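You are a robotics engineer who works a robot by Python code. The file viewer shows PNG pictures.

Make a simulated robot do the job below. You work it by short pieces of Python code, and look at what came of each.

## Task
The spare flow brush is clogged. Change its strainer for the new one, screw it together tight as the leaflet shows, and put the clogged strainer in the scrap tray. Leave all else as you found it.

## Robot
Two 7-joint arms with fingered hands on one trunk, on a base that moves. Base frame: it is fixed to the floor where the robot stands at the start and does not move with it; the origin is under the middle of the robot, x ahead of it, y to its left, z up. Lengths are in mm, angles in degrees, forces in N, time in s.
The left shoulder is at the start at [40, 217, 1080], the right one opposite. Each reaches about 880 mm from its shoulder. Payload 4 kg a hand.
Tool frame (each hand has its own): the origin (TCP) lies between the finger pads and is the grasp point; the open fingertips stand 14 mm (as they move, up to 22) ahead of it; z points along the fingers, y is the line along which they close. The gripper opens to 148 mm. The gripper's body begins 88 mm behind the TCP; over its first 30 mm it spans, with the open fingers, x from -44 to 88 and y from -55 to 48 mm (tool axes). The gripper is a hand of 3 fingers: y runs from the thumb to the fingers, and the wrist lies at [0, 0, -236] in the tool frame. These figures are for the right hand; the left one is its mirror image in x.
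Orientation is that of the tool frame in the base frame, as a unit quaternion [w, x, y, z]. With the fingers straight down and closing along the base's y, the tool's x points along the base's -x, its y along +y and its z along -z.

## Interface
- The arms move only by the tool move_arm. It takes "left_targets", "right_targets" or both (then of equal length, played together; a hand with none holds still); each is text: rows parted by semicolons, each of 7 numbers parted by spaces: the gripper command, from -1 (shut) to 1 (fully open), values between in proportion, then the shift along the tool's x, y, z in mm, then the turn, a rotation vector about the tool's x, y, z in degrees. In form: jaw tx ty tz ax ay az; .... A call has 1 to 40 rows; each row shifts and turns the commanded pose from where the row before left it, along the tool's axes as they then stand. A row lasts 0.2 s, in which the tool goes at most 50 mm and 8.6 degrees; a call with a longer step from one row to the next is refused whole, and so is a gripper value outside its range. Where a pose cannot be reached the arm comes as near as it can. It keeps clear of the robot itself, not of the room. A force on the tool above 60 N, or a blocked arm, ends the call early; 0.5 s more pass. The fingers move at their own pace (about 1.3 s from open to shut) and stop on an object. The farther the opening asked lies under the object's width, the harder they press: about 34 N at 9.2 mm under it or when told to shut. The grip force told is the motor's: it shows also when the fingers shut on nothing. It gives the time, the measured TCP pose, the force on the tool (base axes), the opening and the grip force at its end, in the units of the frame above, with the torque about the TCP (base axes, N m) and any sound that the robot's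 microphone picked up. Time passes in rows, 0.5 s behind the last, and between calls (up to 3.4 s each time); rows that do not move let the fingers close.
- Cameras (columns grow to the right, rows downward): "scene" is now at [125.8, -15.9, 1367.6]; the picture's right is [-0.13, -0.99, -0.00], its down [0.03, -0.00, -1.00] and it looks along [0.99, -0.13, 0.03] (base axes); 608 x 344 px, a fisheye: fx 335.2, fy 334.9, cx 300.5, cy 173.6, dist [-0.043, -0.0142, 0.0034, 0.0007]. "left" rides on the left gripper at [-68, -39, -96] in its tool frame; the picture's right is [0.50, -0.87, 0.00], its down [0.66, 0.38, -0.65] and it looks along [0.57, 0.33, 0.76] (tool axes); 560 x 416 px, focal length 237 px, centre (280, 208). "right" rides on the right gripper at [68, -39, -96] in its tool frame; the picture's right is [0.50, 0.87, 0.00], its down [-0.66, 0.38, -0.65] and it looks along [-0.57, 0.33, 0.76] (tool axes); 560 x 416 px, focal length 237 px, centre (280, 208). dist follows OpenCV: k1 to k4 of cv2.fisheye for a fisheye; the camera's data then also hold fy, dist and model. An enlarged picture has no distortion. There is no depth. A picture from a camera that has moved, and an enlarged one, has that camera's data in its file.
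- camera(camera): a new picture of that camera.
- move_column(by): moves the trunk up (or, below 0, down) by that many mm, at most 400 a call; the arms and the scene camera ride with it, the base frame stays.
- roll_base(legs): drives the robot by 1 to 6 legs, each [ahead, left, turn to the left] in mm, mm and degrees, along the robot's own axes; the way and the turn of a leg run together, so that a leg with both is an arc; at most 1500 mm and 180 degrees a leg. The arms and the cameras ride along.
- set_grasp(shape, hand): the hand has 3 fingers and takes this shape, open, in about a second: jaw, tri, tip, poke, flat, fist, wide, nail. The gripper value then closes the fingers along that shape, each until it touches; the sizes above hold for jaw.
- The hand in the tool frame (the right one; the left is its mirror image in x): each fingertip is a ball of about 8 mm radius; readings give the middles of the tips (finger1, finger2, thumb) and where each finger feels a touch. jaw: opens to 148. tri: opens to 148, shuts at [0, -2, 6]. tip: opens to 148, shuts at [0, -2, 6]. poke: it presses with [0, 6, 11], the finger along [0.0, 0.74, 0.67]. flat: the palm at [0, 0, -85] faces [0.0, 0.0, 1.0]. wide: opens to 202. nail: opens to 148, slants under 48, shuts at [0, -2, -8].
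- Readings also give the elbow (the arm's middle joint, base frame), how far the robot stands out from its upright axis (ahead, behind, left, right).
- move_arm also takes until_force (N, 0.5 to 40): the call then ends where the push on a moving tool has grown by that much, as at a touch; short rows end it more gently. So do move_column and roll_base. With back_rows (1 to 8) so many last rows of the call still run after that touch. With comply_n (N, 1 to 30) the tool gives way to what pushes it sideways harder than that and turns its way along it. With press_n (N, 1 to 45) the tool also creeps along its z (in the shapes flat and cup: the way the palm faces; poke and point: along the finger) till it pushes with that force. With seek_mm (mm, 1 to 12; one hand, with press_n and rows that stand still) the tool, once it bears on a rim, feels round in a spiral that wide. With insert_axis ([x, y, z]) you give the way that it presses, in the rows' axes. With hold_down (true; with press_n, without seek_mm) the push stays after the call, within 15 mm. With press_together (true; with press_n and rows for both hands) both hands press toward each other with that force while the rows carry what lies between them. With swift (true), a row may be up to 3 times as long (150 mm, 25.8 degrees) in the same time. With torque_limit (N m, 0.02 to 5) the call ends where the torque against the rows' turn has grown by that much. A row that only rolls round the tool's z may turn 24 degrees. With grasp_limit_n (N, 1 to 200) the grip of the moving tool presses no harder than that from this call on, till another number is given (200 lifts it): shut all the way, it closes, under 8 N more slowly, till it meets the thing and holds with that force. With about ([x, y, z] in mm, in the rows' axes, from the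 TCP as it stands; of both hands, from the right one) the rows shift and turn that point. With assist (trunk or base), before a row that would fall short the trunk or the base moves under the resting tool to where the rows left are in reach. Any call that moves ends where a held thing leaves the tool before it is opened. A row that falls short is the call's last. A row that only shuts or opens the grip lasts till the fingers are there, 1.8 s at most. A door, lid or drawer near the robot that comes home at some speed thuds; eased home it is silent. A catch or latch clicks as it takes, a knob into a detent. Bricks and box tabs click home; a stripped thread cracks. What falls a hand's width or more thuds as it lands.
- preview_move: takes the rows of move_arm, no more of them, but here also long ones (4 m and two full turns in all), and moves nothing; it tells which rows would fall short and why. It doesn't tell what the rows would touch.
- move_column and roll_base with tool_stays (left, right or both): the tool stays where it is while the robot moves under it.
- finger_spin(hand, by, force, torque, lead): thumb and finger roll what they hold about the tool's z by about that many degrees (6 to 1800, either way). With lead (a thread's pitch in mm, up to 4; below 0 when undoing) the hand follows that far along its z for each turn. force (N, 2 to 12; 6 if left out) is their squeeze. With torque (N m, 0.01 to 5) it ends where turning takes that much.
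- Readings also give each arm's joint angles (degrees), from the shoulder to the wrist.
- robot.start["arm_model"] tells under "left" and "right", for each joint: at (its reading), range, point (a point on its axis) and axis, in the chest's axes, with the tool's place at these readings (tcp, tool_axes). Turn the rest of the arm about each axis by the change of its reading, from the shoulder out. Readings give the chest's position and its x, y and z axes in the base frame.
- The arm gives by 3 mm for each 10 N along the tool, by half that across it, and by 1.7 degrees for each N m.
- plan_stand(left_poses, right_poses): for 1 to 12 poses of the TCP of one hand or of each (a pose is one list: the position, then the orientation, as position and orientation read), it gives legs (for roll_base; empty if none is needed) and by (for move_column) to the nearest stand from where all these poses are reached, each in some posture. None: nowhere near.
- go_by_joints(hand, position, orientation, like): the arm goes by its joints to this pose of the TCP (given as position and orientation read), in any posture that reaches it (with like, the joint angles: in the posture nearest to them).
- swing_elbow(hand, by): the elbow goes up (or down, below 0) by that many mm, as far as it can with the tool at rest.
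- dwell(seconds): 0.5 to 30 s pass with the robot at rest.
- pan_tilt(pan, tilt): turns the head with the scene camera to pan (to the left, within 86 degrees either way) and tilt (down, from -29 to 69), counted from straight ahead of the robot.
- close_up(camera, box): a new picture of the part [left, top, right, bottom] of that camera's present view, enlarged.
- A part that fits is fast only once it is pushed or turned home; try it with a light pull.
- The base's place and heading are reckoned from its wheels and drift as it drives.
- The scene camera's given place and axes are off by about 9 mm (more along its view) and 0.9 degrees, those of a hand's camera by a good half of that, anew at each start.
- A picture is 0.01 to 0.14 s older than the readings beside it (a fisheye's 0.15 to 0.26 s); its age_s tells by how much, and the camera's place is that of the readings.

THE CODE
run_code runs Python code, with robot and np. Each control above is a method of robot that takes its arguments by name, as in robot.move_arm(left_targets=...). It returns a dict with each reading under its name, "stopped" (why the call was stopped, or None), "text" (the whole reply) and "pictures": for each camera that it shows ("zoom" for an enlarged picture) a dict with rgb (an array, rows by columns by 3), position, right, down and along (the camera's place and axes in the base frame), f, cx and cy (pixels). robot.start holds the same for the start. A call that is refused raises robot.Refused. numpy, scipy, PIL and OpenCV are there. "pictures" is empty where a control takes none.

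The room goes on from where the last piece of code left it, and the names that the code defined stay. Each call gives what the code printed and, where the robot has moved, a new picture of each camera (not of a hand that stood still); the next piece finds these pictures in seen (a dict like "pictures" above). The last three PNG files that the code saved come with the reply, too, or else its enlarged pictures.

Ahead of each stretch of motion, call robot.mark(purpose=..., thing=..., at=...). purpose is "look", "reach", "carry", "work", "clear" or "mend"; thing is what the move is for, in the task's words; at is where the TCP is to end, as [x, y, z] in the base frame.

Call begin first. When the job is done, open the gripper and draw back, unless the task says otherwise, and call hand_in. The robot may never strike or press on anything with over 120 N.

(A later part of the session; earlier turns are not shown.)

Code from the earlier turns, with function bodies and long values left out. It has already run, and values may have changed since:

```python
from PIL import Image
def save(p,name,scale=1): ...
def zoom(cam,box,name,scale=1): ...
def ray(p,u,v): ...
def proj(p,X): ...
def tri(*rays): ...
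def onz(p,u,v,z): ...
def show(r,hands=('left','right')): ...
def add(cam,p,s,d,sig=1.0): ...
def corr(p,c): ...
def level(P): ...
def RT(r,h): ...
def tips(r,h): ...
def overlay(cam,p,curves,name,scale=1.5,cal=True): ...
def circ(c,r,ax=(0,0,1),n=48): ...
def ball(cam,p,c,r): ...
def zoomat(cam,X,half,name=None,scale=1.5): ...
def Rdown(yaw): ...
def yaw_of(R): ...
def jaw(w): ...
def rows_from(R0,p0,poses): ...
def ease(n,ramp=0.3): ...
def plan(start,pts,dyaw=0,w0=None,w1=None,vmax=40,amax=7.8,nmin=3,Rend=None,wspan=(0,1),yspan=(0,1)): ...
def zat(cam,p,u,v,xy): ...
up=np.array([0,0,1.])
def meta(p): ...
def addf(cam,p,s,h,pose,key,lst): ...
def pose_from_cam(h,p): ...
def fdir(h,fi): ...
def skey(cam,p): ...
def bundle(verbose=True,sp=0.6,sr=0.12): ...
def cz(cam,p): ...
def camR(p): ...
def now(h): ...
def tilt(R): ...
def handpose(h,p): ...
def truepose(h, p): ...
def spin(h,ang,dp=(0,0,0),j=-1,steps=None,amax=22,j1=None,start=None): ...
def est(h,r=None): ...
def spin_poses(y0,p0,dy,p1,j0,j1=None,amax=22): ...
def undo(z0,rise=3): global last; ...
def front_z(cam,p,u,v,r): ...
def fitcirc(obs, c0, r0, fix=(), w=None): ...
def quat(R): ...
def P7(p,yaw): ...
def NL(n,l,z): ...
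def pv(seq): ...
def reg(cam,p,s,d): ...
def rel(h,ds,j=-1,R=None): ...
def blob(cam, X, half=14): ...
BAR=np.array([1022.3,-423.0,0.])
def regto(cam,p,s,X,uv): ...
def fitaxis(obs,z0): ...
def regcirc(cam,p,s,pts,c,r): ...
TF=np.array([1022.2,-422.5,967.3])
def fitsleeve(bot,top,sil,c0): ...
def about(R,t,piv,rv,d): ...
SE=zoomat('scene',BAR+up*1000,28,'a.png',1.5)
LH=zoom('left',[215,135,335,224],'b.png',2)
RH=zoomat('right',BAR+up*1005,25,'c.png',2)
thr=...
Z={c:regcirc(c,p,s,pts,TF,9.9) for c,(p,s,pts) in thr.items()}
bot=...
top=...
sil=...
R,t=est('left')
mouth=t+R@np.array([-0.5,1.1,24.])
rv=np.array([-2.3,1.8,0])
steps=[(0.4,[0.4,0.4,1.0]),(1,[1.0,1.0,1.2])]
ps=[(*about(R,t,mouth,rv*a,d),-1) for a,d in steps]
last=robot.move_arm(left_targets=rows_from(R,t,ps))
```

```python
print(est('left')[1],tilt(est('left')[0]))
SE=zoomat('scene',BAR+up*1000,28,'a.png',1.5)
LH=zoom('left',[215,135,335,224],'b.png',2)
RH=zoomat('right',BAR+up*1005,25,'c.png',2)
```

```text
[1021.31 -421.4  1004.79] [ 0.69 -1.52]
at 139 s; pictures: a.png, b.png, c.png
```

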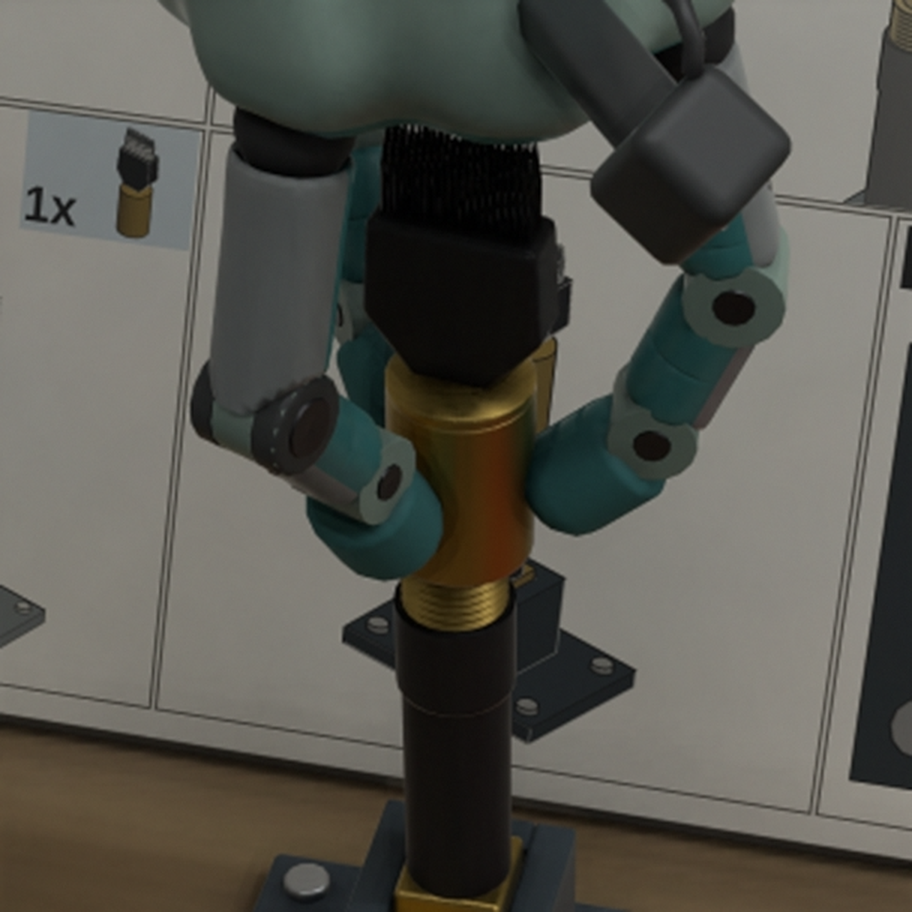

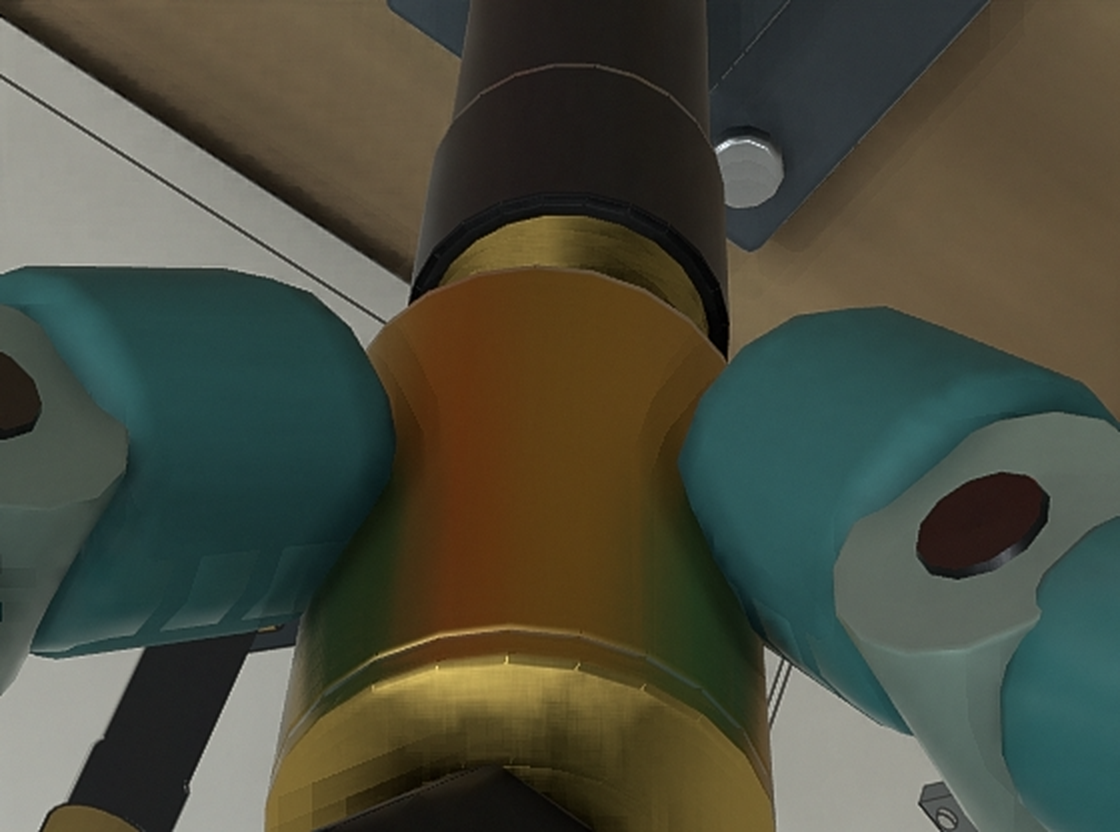

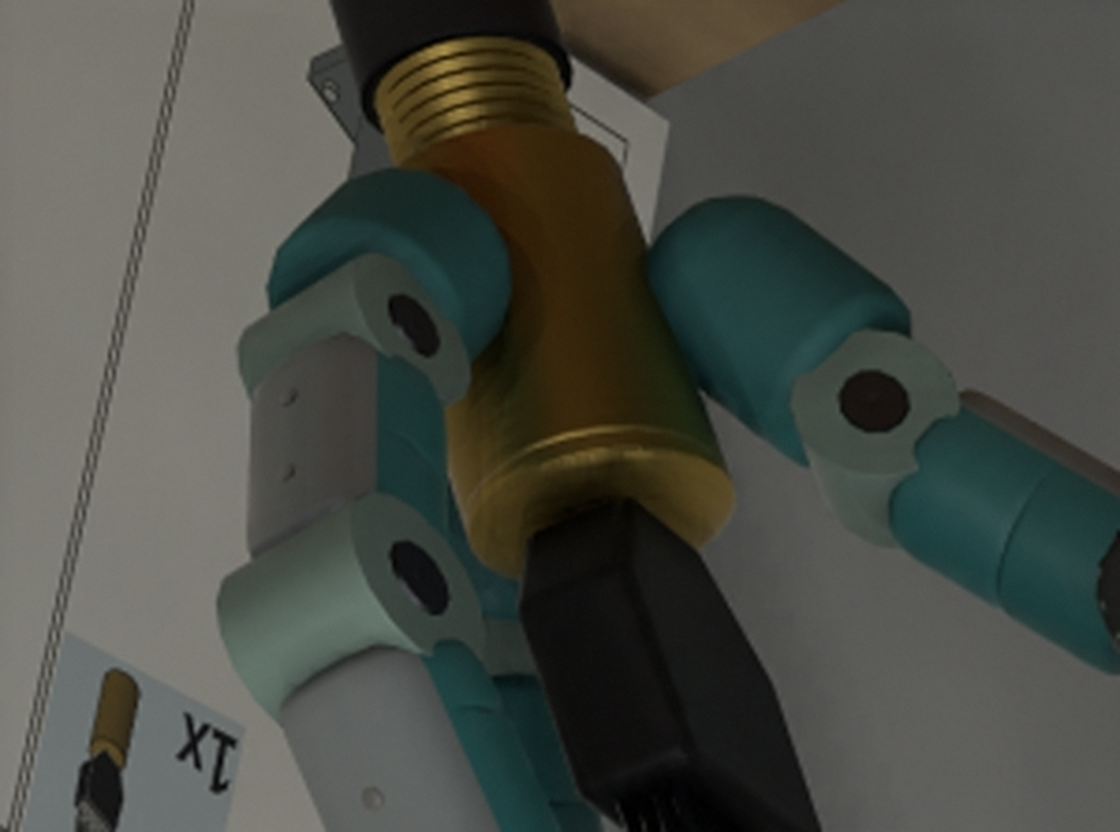

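```python
thr={'scene':(SE,1.5,[(402,595),(509,597),(455,629),(424,621),(489,621)]),'left':(LH,2,[(568,215),(490,236),(650,240),(443,283),(702,305)]),'right':(RH,2,[(377,90),(417,55),(477,38),(537,47),(558,68)])}
Z={c:regcirc(c,p,s,pts,TF,9.9) for c,(p,s,pts) in thr.items()}
bot=[('scene',Z['scene'],1.5,[(430,582),(460,586),(490,582),(520,567)]),('left',Z['left'],2,[(370,352),(420,298),(470,274),(535,266),(595,271),(695,320),(727,360)]),('right',Z['right'],2,[(400,165),(450,137),(495,126),(545,125),(585,136),(612,156)])]
top=[('scene',Z['scene'],1.5,[(420,423),(461,430),(505,424)]),('left',Z['left'],2,[(510,627),(395,656),(315,712),(635,653),(715,705)]),('right',Z['right'],2,[(610,425),(535,443),(488,474),(675,433),(722,462)])]
sil=[('scene',Z['scene'],1.5,[(386,395),(537,398),(534,545)]),('left',Z['left'],2,[(267,800),(298,640),(774,810),(765,660)]),('right',Z['right'],2,[(622,178),(733,490),(446,420),(468,520)])]
xs=fitsleeve(bot,top,sil,TF+up*13);print('to thread',TF[:2]-xs[:2])
```

```text
scene shift [ 0.56 -2.63] [ 0.18  0.04  0.12 -0.19  0.03]
left shift [  3.89 -14.81] [ 0.09 -0.05  0.01 -0.07 -0.1 ]
right shift [  1.12 -13.86] [ 0.11 -0.13  0.06  0.03  0.  ]
centre [1021.19 -423.43  981.04] lean deg [-0.98  0.25] r,L [13.13 35.64] 
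 [ 0.1  -0.01 -0.03  0.07 -0.07  0.05  0.06 -0.12 -0.05  0.08  0.05  0.04  0.07  0.03 -0.06 -0.21 -0.2  -0.23 -0.3   0.23  0.   -0.37 -0.36 -0.04 -0.03  0.33
  0.32  0.09 -0.08 -0.12  0.09  0.44  0.16  0.13  0.21  0.45  0.38 -0.31 -0.21 -0.8   0.07]
to thread [1.01 0.93]
at 139 s; pictures: none, as the robot has not moved
```

```python
robot.mark(purpose="carry", thing="the brush head, onto the barrel", at=[1022.3,-420.6,997])
t0=est('left')[1]
last=robot.move_arm(left_targets=rel('left',[[1.0,0.8,0],[0,0,0],-up*1,-up*1.5,-up*2,-up*2,-up*2,-up*1.5]),until_force=2.5);show(last,['left'])
print(est('left')[1]-t0)
```

```text
t 141.7 stopped stopped in row 8 (left hand): the force on the tool changed by as much as was asked; the commanded pose now lies on the row's line, as far along as the tool got
left pos [1023.6 -419.   996.4] q [0.016, 0.953, 0.303, 0.001] F [1.0, -0.1, 1.4] T [-0.02, -0.01, -0.02] w 22.2 g 11.8
   j [95.9, 8.6, -87.1, 60.5, -125.4, 115.6, 158.6] elbow [901.3, -158.1, 1203.8] tips [[-16.9, 8.8, 4.3], [15.6, 9.0, 5.4], [-0.8, -17.1, 5.1]]
   left_touch: [[-12.4, 6.6, 5.0], [10.4, 6.9, 4.9], [0.6, -12.5, 5.1]]
   left joints allow a turn about the tool's z of: [330.0, -30.0]
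   robot x, y, heading: [441.9, -248.6, -19.7]
   chest position: [445.5, -252.6, 1164.3]
   stopped in row 8 (left hand): the force on the tool changed by as much as was asked; the commanded pose now lies on the row's line, as far along as the tool got
[ 1.55  1.83 -7.44]
at 142 s; pictures: scene, left
```

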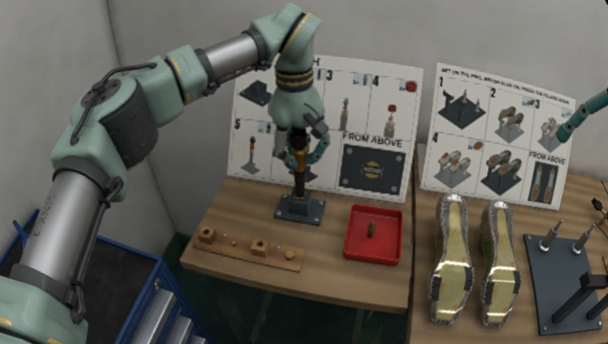

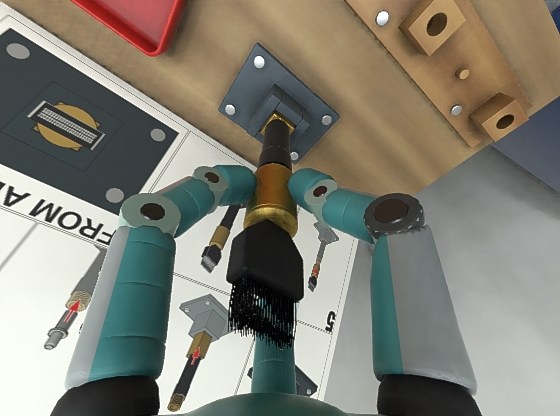

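```python
print(est('left')[1],tilt(est('left')[0]))
SE=zoomat('scene',BAR+up*1000,28,'a.png',1.5)
LH=zoom('left',[215,135,335,224],'b.png',2)
RH=zoomat('right',BAR+up*1005,25,'c.png',2)
```

```text
[1022.87 -419.57  997.34] [ 0.58 -1.69]
at 142 s; pictures: a.png, b.png, c.png
```

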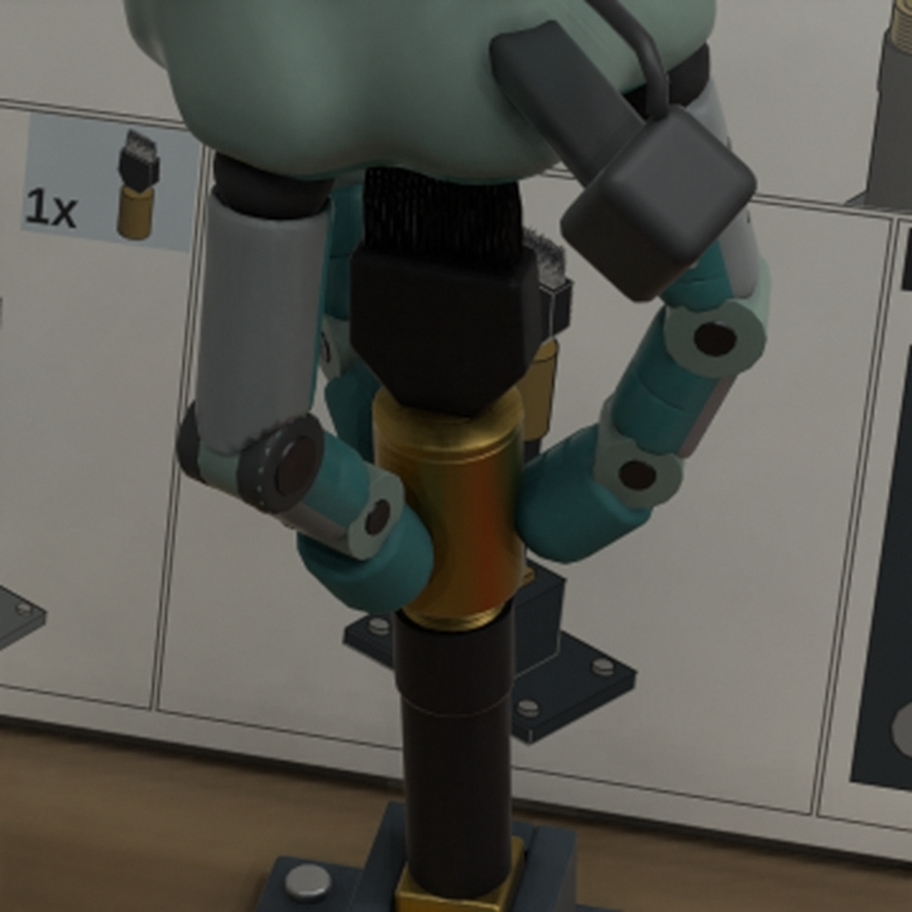

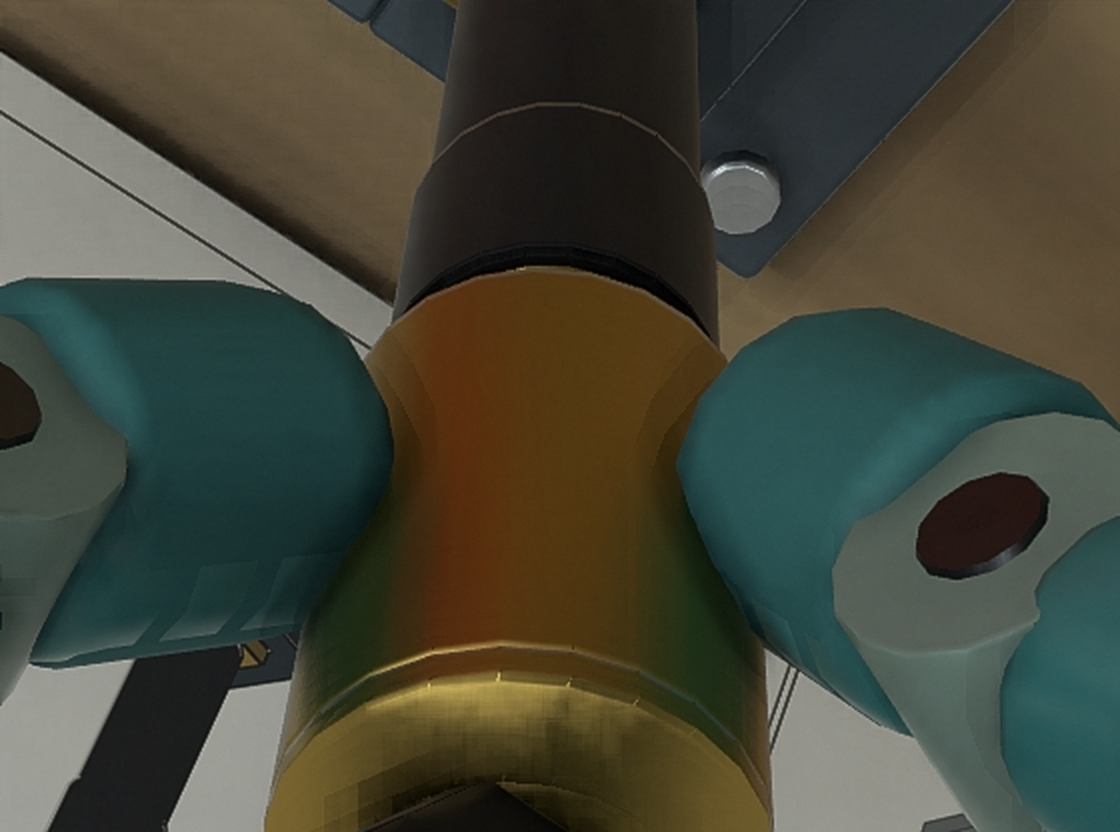

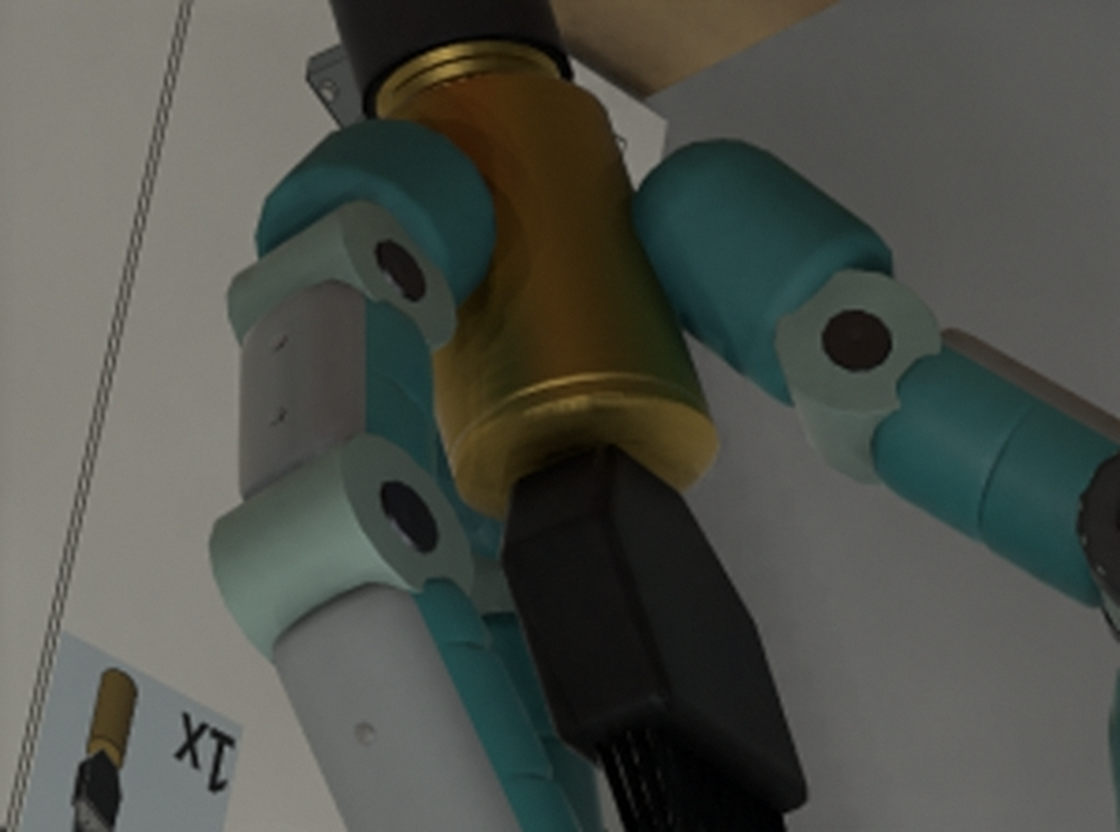

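```python
robot.mark(purpose="work", thing="screw the brush head on", at=[1021,-422,995])
AX=np.array([1021.0,-421.8,0.])
st=est('left');y0=yaw_of(st[0])
ps=plan(st,[AX+up*(st[1][2]-0.3)],dyaw=-12,w0=0,w1=0,nmin=3)
last=robot.move_arm(left_targets=rows_from(*st,ps));show(last,['left'])
def roll(ang,j=-1,dz=0,amax=20):
    for n in range(2,60):
        s=ease(n,0.22)
        if np.abs(np.diff(np.r_[0,s*ang])).max()<=amax: break
    return '; '.join('%.4f 0 0 %.3f 0 0 %.3f'%(j,dz*a,ang*a) for a in np.diff(np.r_[0,s]))
last=robot.move_arm(left_targets=roll(303),press_n=3,torque_limit=0.2);show(last,['left'])
print(est('left')[1],yaw_of(est('left')[0]))
```

```text
t 142.8 stopped None
left pos [1022.5 -421.2  996.8] q [-0.002, 0.98, 0.201, -0.001] F [2.5, 1.6, -0.8] T [0.01, -0.06, 0.03] w 22.3 g 11.7
   j [97.2, 6.8, -90.0, 57.5, -123.1, 116.1, 144.9] elbow [897.7, -171.3, 1210.4] tips [[-16.5, 10.2, 5.5], [16.1, 7.8, 6.0], [-0.8, -17.1, 5.1]]
   left_touch: [[-12.3, 6.6, 5.3], [12.2, 6.0, 6.0], [-0.1, -11.1, 5.1]]
   left joints allow a turn about the tool's z of: [320.0, -30.0]
   robot x, y, heading: [441.9, -248.6, -19.7]
   chest position: [446.2, -252.6, 1164.3]
t 147.2 stopped None
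left pos [1021.5 -420.9  995.1] q [-0.004, 0.765, 0.644, 0.0] F [-0.7, 1.4, 3.6] T [0.03, 0.04, 0.03] w 21.8 g 12.1
   j [105.9, 5.1, -110.7, 57.3, -97.1, 100.3, -153.3] elbow [887.0, -173.2, 1255.8] tips [[-17.3, 10.5, 5.2], [14.4, 8.9, 5.8], [0.3, -17.0, 6.4]]
   left_touch: [[-13.5, 6.4, 5.8], [10.8, 6.7, 5.8], [-0.3, -12.0, 6.1]]
   left joints allow a turn about the tool's z of: [10.0, -330.0]
   robot x, y, heading: [441.9, -248.6, -19.7]
   chest position: [444.6, -252.6, 1164.3]
[1021.53 -421.58  995.  ] -99.84566915380493
at 147 s; pictures: scene, left
```

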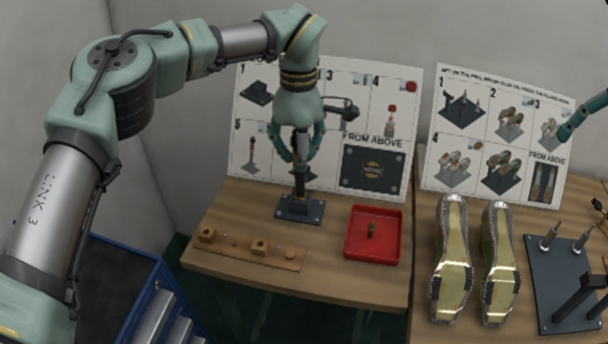

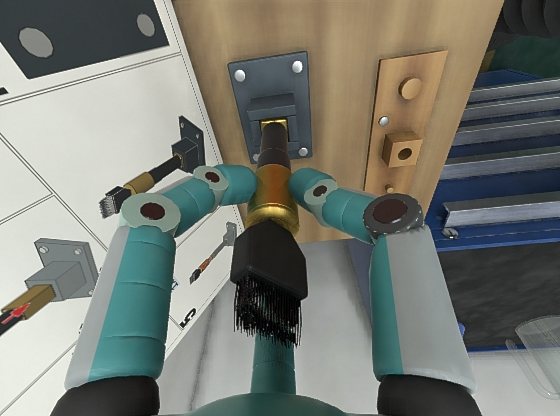

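```python
SE=zoomat('scene',BAR+up*1000,28,'a.png',1.5)
LH=zoom('left',[215,135,335,224],'b.png',2)
RH=zoomat('right',BAR+up*1005,25,'c.png',2)
```

```text
at 147 s; pictures: a.png, b.png, c.png
```

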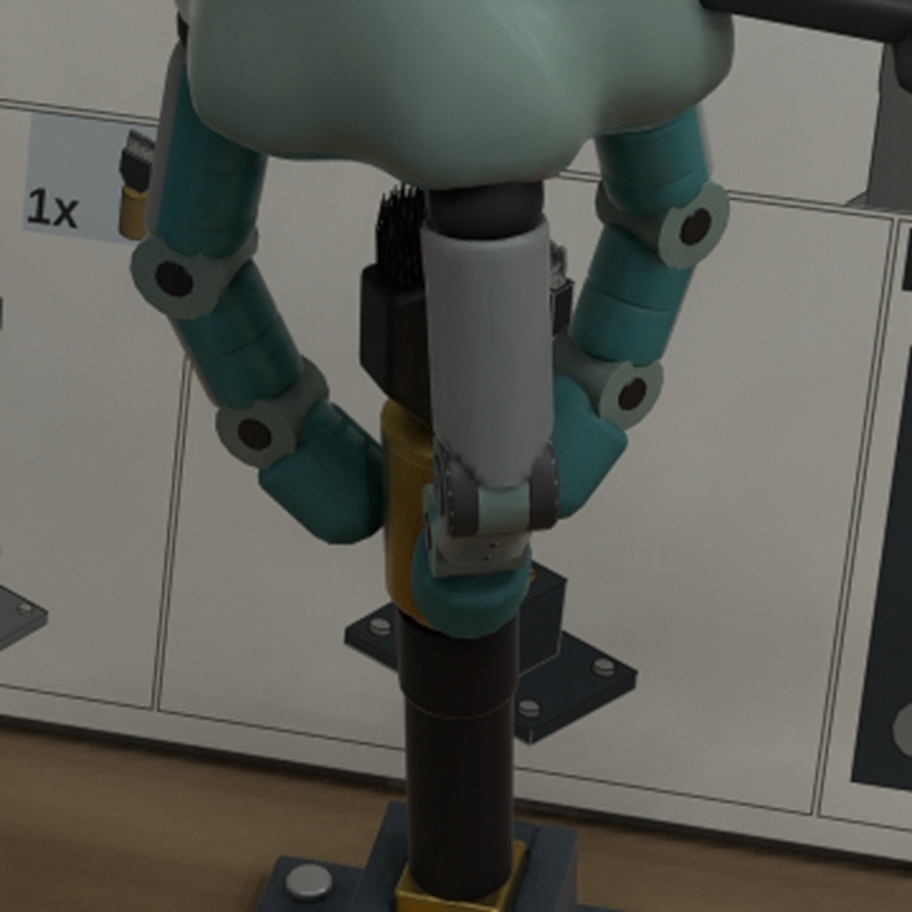

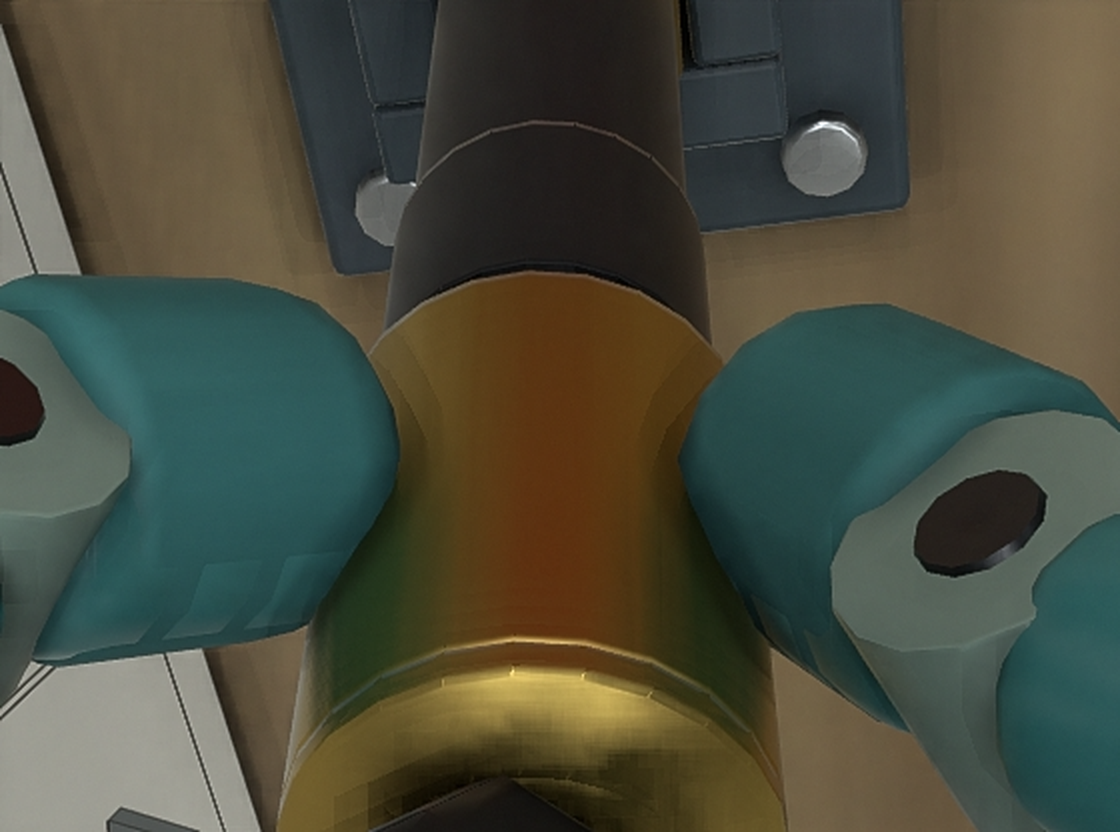

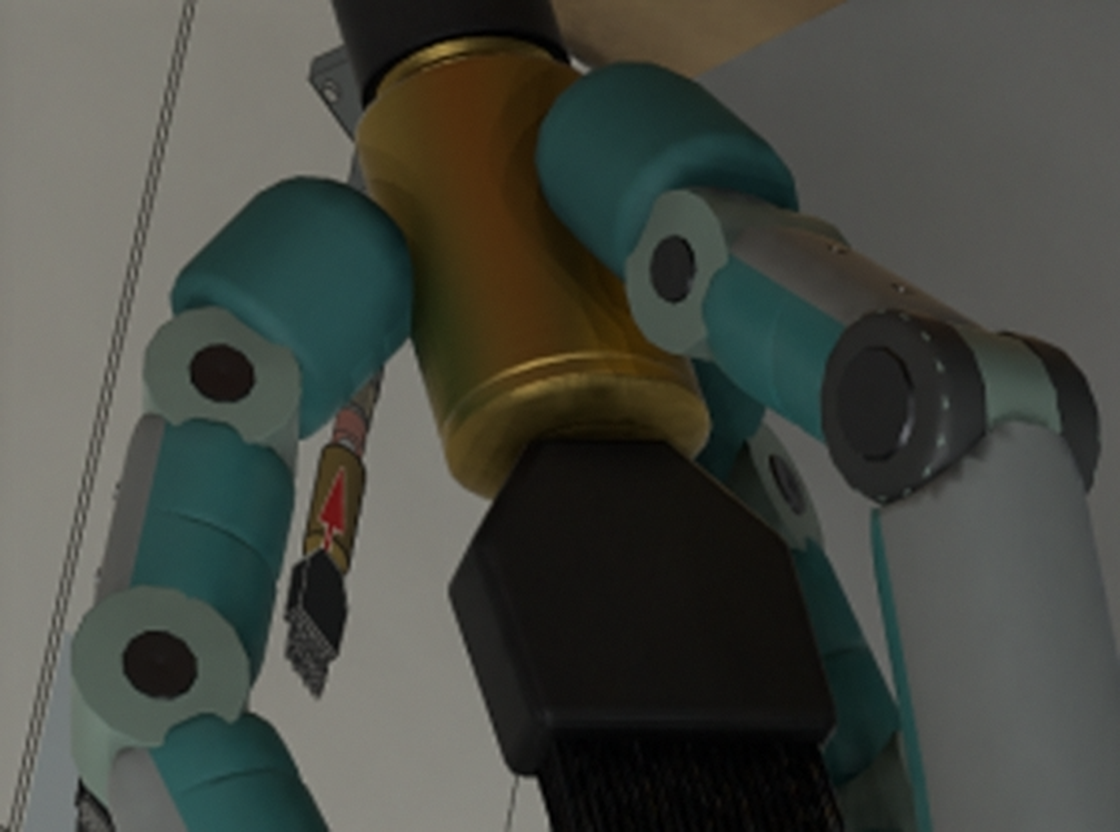

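```python
def wind(z0,back=325):
    global last
    st=est('left');y0=yaw_of(st[0])
    ps=[(st[0],st[1],jaw(40))]+spin_poses(y0,st[1],back,AX+up*z0,jaw(40),jaw(35))
    last=robot.move_arm(left_targets=rows_from(*st,ps))
    st=est('left');print('wound back',st[1],yaw_of(st[0]),tilt(st[0]),last['stopped'],last['left_joint angles'][6])
    return st
def grip(z0,lim):
    global last
    st=est('left');y0=yaw_of(st[0]);p=st[1]+0.6*(AX+up*z0-st[1])
    last=robot.move_arm(left_targets=rows_from(*st,[(Rdown(y0),p,-1),(Rdown(y0),p,-1)]),grasp_limit_n=lim)
wind(994.5);grip(994.5,14)
last=robot.move_arm(left_targets=roll(325),press_n=3,torque_limit=0.2);show(last,['left'])
print(est('left')[1],yaw_of(est('left')[0]))
```

```text
wound back [1021.51 -420.19  993.74] -134.67597695623894 [ 0.15 -0.18] None 169.6
t 158.5 stopped None
left pos [1022.2 -422.5  990.4] q [-0.001, 0.764, 0.645, 0.0] F [-1.2, 1.5, 0.8] T [-0.02, -0.02, 0.02] w 22.8 g 9.9
   j [105.8, 5.1, -111.9, 57.9, -95.7, 98.2, -152.1] elbow [888.4, -173.0, 1256.8] tips [[-16.5, 9.4, 4.6], [15.3, 8.4, 5.2], [-0.3, -16.7, 5.3]]
   left_touch: [[-10.8, 7.1, 5.1], [9.5, 8.3, 4.8], [-1.5, -11.5, 4.8]]
   left joints allow a turn about the tool's z of: [20.0, -330.0]
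   robot x, y, heading: [441.9, -248.6, -19.7]
   chest position: [444.2, -251.7, 1166.5]
[1022.43 -422.29  989.9 ] -99.7054411143673
at 158 s; pictures: scene, left
```

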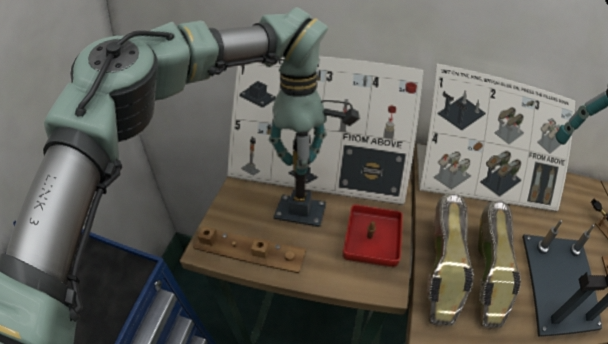

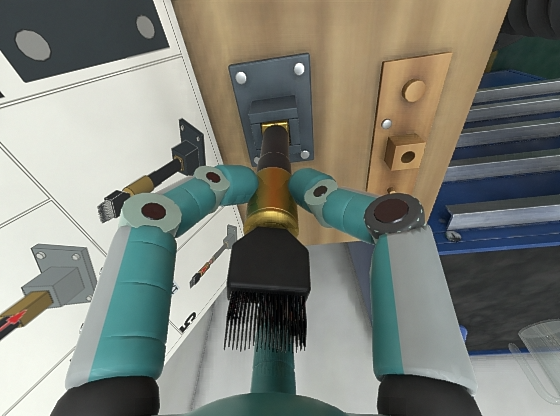

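```python
SE=zoomat('scene',BAR+up*1000,28,'a.png',1.5)
RH=zoomat('right',BAR+up*990,25,'c.png',2)
```

```text
at 158 s; pictures: a.png, c.png
```

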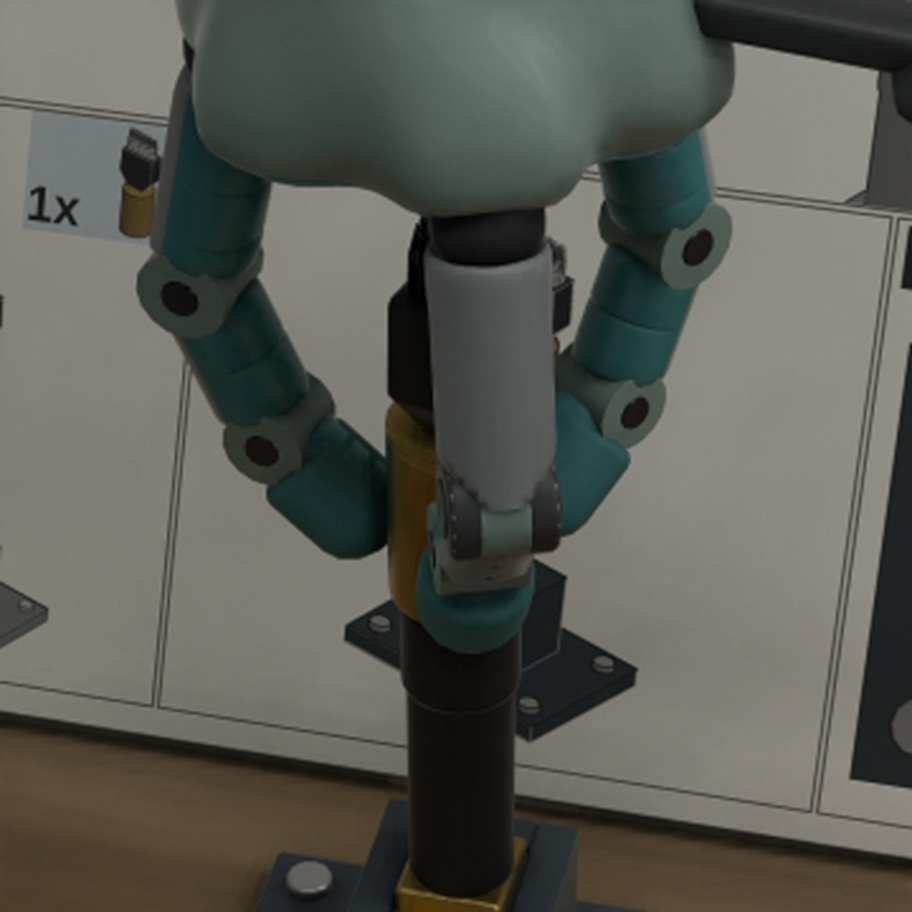

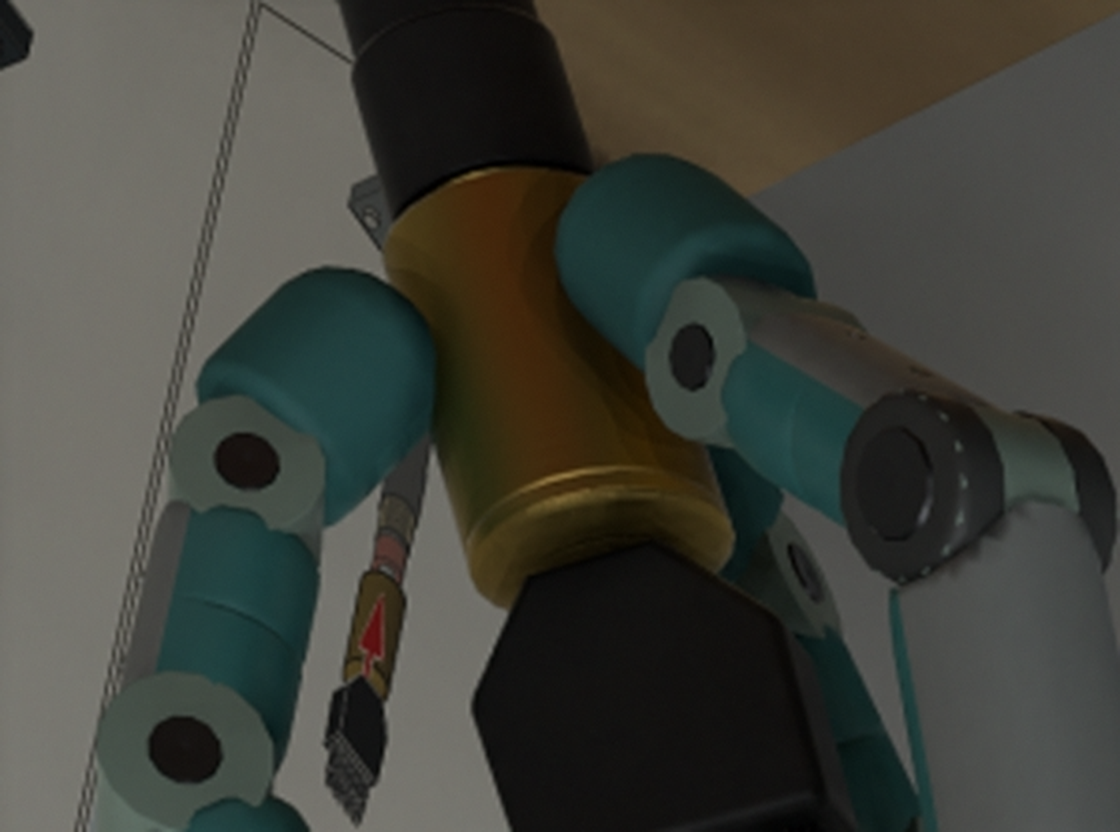

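```python
import inspect
print(last['text'])
zoom('scene',[255,125,345,215],'a.png',6)
zoom('right',[335,245,395,295],'b.png',8)
```

```text
t: 158.5
left_position: [1022.2, -422.5, 990.4]
left_orientation: [-0.001, 0.764, 0.645, 0.0]
left_contact_force: [-1.2, 1.5, 0.8]
left_wrist_torque: [-0.02, -0.02, 0.02]
left_width: 22.8
left_gripper_force: 9.9
left_shape: jaw
left_fingertips: [[-16.5, 9.4, 4.6], [15.3, 8.4, 5.2], [-0.3, -16.7, 5.3]]
left_touch: [[-10.8, 7.1, 5.1], [9.5, 8.3, 4.8], [-1.5, -11.5, 4.8]]
left_joint angles: [105.8, 5.1, -111.9, 57.9, -95.7, 98.2, -152.1]
left_elbow: [888.4, -173.0, 1256.8]
right_position: [634.8, -702.7, 1202.0]
right_orientation: [0.0, 0.171, 0.985, 0.001]
right_contact_force: [-0.9, -0.3, 0.4]
right_wrist_torque: [0.01, 0.0, 0.02]
right_width: 147.8
right_gripper_force: 0.0
right_shape: jaw
right_fingertips: [[71.1, 41.1, 6.4], [-71.2, 41.4, 6.1], [0.2, -81.5, 6.2]]
right_joint angles: [-1.0, 134.1, 19.3, 110.3, -77.0, 106.5, 84.0]
right_elbow: [350.6, -717.6, 1428.4]
left joints allow a turn about the tool's z of: [20.0, -330.0]
trunk travel left (down, up): [-335.0, 170.0]
robot x, y, heading: [441.9, -248.6, -19.7]
stands out: [658.0, 276.0, 299.0, 554.0]
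chest position: [444.2, -251.7, 1166.5]
chest axes: [[0.9422, -0.3351, -0.0037], [0.3351, 0.9422, 0.0014], [0.0031, -0.0025, 1.0]]
head pan, tilt: [2.0, 40.0]
at 158 s; pictures: none, as the robot has not moved
```

```python
robot.mark(purpose='work',thing='brush head',at=[1021,-422,991])
st=wind(991.5)
grip(991.5,14)
show(last,['left'])
y0=yaw_of(est('left')[0])
last=robot.move_arm(left_targets=roll(325),press_n=3,torque_limit=0.2)
show(last,['left']);print(y0,yaw_of(est('left')[0]))
```

```text
wound back [1019.45 -422.03  992.52] -134.77489009362262 [0.11 0.02] None 171.2
t 164.8 stopped None
left pos [1021.8 -421.3  991.2] q [0.002, 0.923, 0.385, -0.002] F [-0.3, 0.4, 0.1] T [0.0, 0.02, 0.01] w 22.3 g 13.8
   j [100.8, 7.1, -98.9, 58.9, -111.2, 107.6, 171.3] elbow [894.1, -164.5, 1224.9] tips [[-15.8, 8.5, 5.4], [15.6, 9.3, 5.3], [0.0, -18.0, 4.9]]
   left_touch: [[-10.8, 6.4, 6.0], [11.9, 6.8, 5.9], [1.3, -13.4, 4.9]]
   left joints allow a turn about the tool's z of: [340.0, 0.0]
   robot x, y, heading: [441.9, -248.6, -19.7]
   chest position: [444.5, -252.9, 1160.9]
t 169.3 stopped None
left pos [1021.4 -421.6  987.5] q [-0.001, 0.765, 0.644, -0.001] F [0.0, -2.2, 0.7] T [-0.03, -0.07, 0.01] w 22.6 g 14.2
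   j [106.6, 5.2, -112.9, 58.5, -94.3, 97.6, -151.9] elbow [886.2, -173.0, 1254.9] tips [[-15.8, 8.5, 5.4], [16.0, 8.9, 5.0], [0.0, -18.0, 4.9]]
   left_touch: [[-10.3, 7.0, 6.2], [11.6, 6.5, 5.6], [-0.4, -11.7, 5.5]]
   left joints allow a turn about the tool's z of: [20.0, -330.0]
   robot x, y, heading: [441.9, -248.6, -19.7]
   chest position: [444.2, -253.2, 1160.9]
-134.76454371270208 -99.76940313045125
at 169 s; pictures: scene
```

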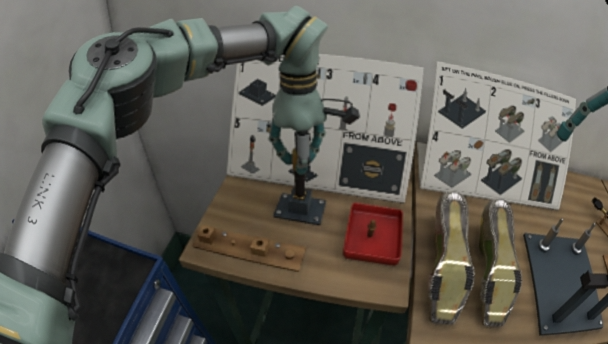

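```python
zoom('scene',[275,125,335,215],'a.png',8)
zoomat('right',BAR+up*985,45,'b.png',8)
robot.camera('left')['pictures']['left']['rgb'].shape
from PIL import Image
Image.fromarray(robot.camera('left')['pictures']['left']['rgb']).resize((1120,832)).save('c.png')
```

```text
Traceback (most recent call last):
  File "code139", line 3, in <module>
    robot.camera('left')['pictures']['left']['rgb'].shape
    ~~~~~~~~~~~~^^^^^^^^
TypeError: Robot.__getattr__.<locals>.call() takes 0 positional arguments but 1 was given
at 169 s; pictures: none, as the robot has not moved
```

```python
zoom('scene',[275,125,335,215],'a.png',8)
zoomat('right',BAR+up*985,45,'b.png',8)
from PIL import Image
Image.fromarray(robot.camera(camera='left')['pictures']['left']['rgb']).resize((1120,832)).save('c.png')
```

```text
at 169 s; pictures: c.png
```

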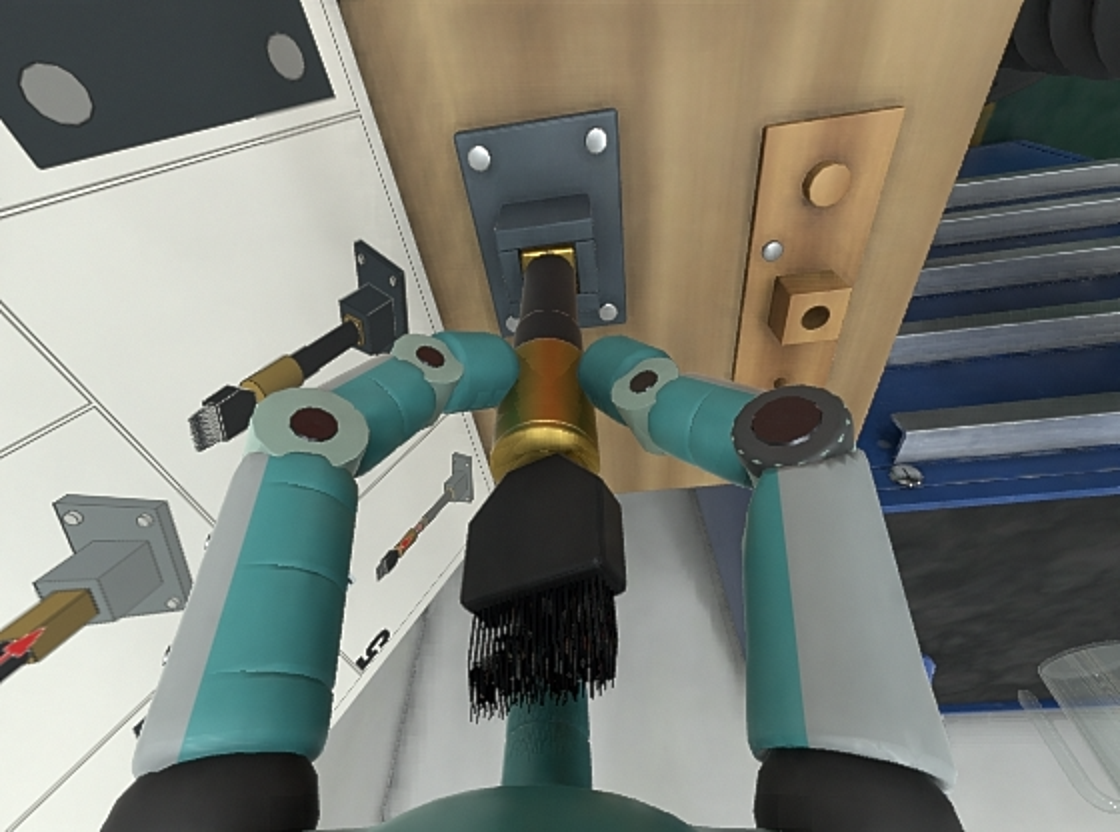

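View a.png

```text
The path a.png is not an absolute path, it should start with `/`. Maybe you meant /a.png?
```

```python
pa=zoom('scene',[275,135,335,205],'a2.png',2)
pb=zoomat('right',BAR+up*985,45,'b2.png',2)
```

```text
at 169 s; pictures: a2.png, b2.png
```

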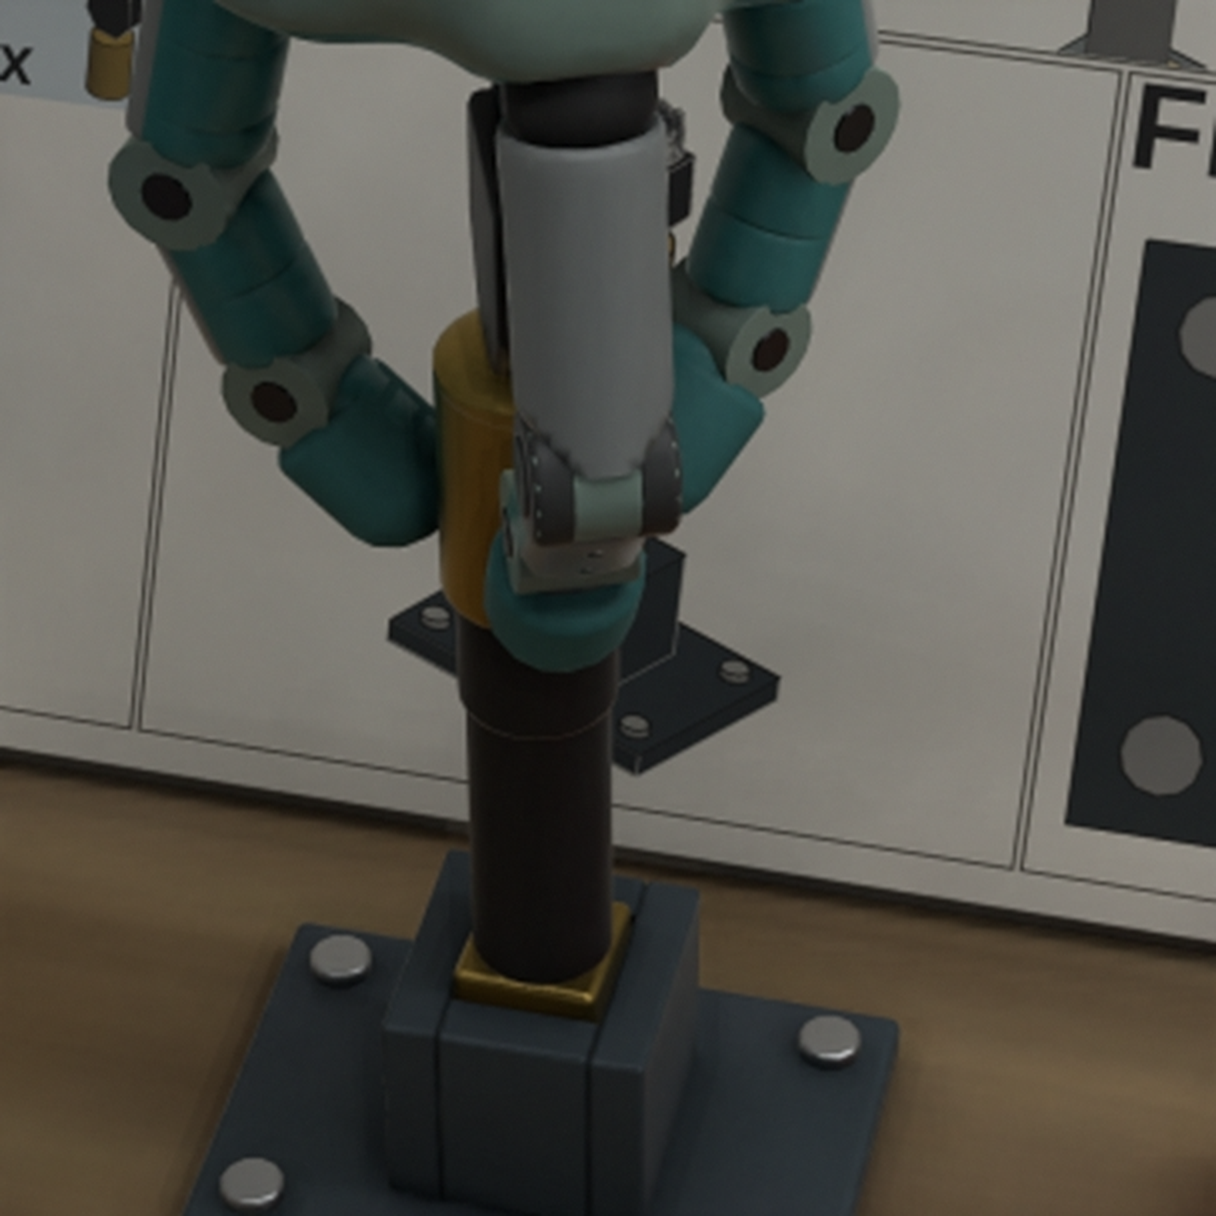

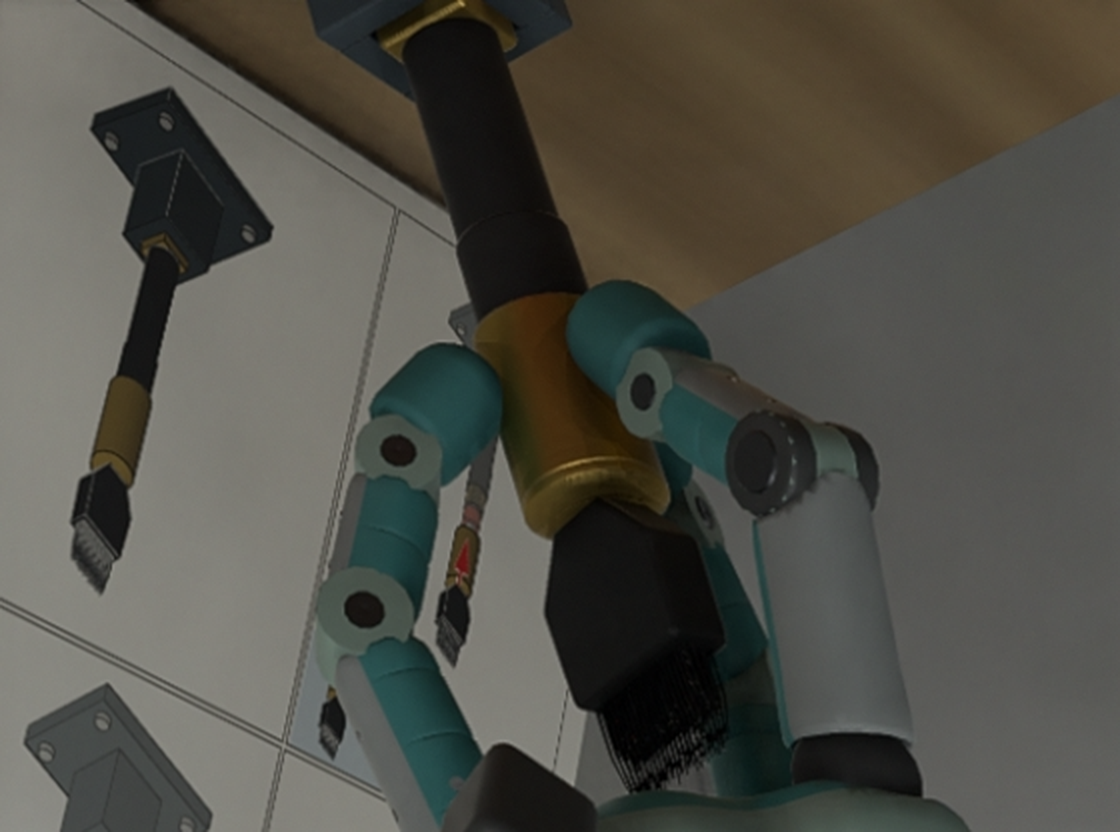

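```python
robot.mark(purpose='work',thing='brush head',at=[1021,-422,990])
st=wind(991)
grip(991,20)
show(last,['left'])
y0=yaw_of(est('left')[0])
last=robot.move_arm(left_targets=roll(325,amax=14),press_n=3,torque_limit=0.18)
show(last,['left']);y1=yaw_of(est('left')[0]);print(y0,y1,(y0-y1)%360)
```

```text
wound back [1021.23 -421.13  990.9 ] -134.61896493340637 [ 0.02 -0.07] None 171.7
t 175.6 stopped None
left pos [1020.8 -421.6  992.1] q [0.0, 0.923, 0.385, 0.0] F [-0.6, 0.8, 0.4] T [-0.01, 0.02, -0.02] w 20.1 g 19.8
   j [102.6, 6.5, -102.3, 58.3, -107.2, 105.6, 171.7] elbow [893.4, -166.1, 1232.6] tips [[-16.6, 8.6, 6.0], [17.3, 10.3, 5.6], [-0.5, -16.9, 5.9]]
   left_touch: [[-10.1, 7.8, 6.4], [11.8, 7.0, 6.1], [0.9, -12.4, 6.4]]
   left joints allow a turn about the tool's z of: [340.0, 0.0]
   robot x, y, heading: [441.9, -248.6, -19.7]
   chest position: [443.8, -253.0, 1159.1]
t 179.0 stopped stopped in row 13 (left hand): the torque grew by the amount asked; the commanded pose is now the measured one
left pos [1024.5 -420.6  988.4] q [-0.003, 0.715, -0.699, 0.003] F [0.5, 1.5, 1.3] T [-0.05, -0.01, 0.25] w 21.2 g 19.8
   j [105.3, 5.8, -109.0, 58.3, -99.3, 100.4, 38.7] elbow [889.8, -167.6, 1244.7] tips [[-12.2, 10.1, 5.2], [20.3, 6.8, 4.9], [-0.6, -15.2, 5.2]]
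   left_touch: [[-7.2, 7.6, 4.9], [15.0, 6.0, 5.0], [2.0, -12.6, 4.7]]
   left joints allow a turn about the tool's z of: [210.0, -140.0]
   robot x, y, heading: [441.9, -248.6, -19.7]
   chest position: [443.7, -252.8, 1159.1]
   stopped in row 13 (left hand): the torque grew by the amount asked; the commanded pose is now the measured one
-134.6905209805916 91.28162891039575 134.02785010901266
at 179 s; pictures: scene, left
```

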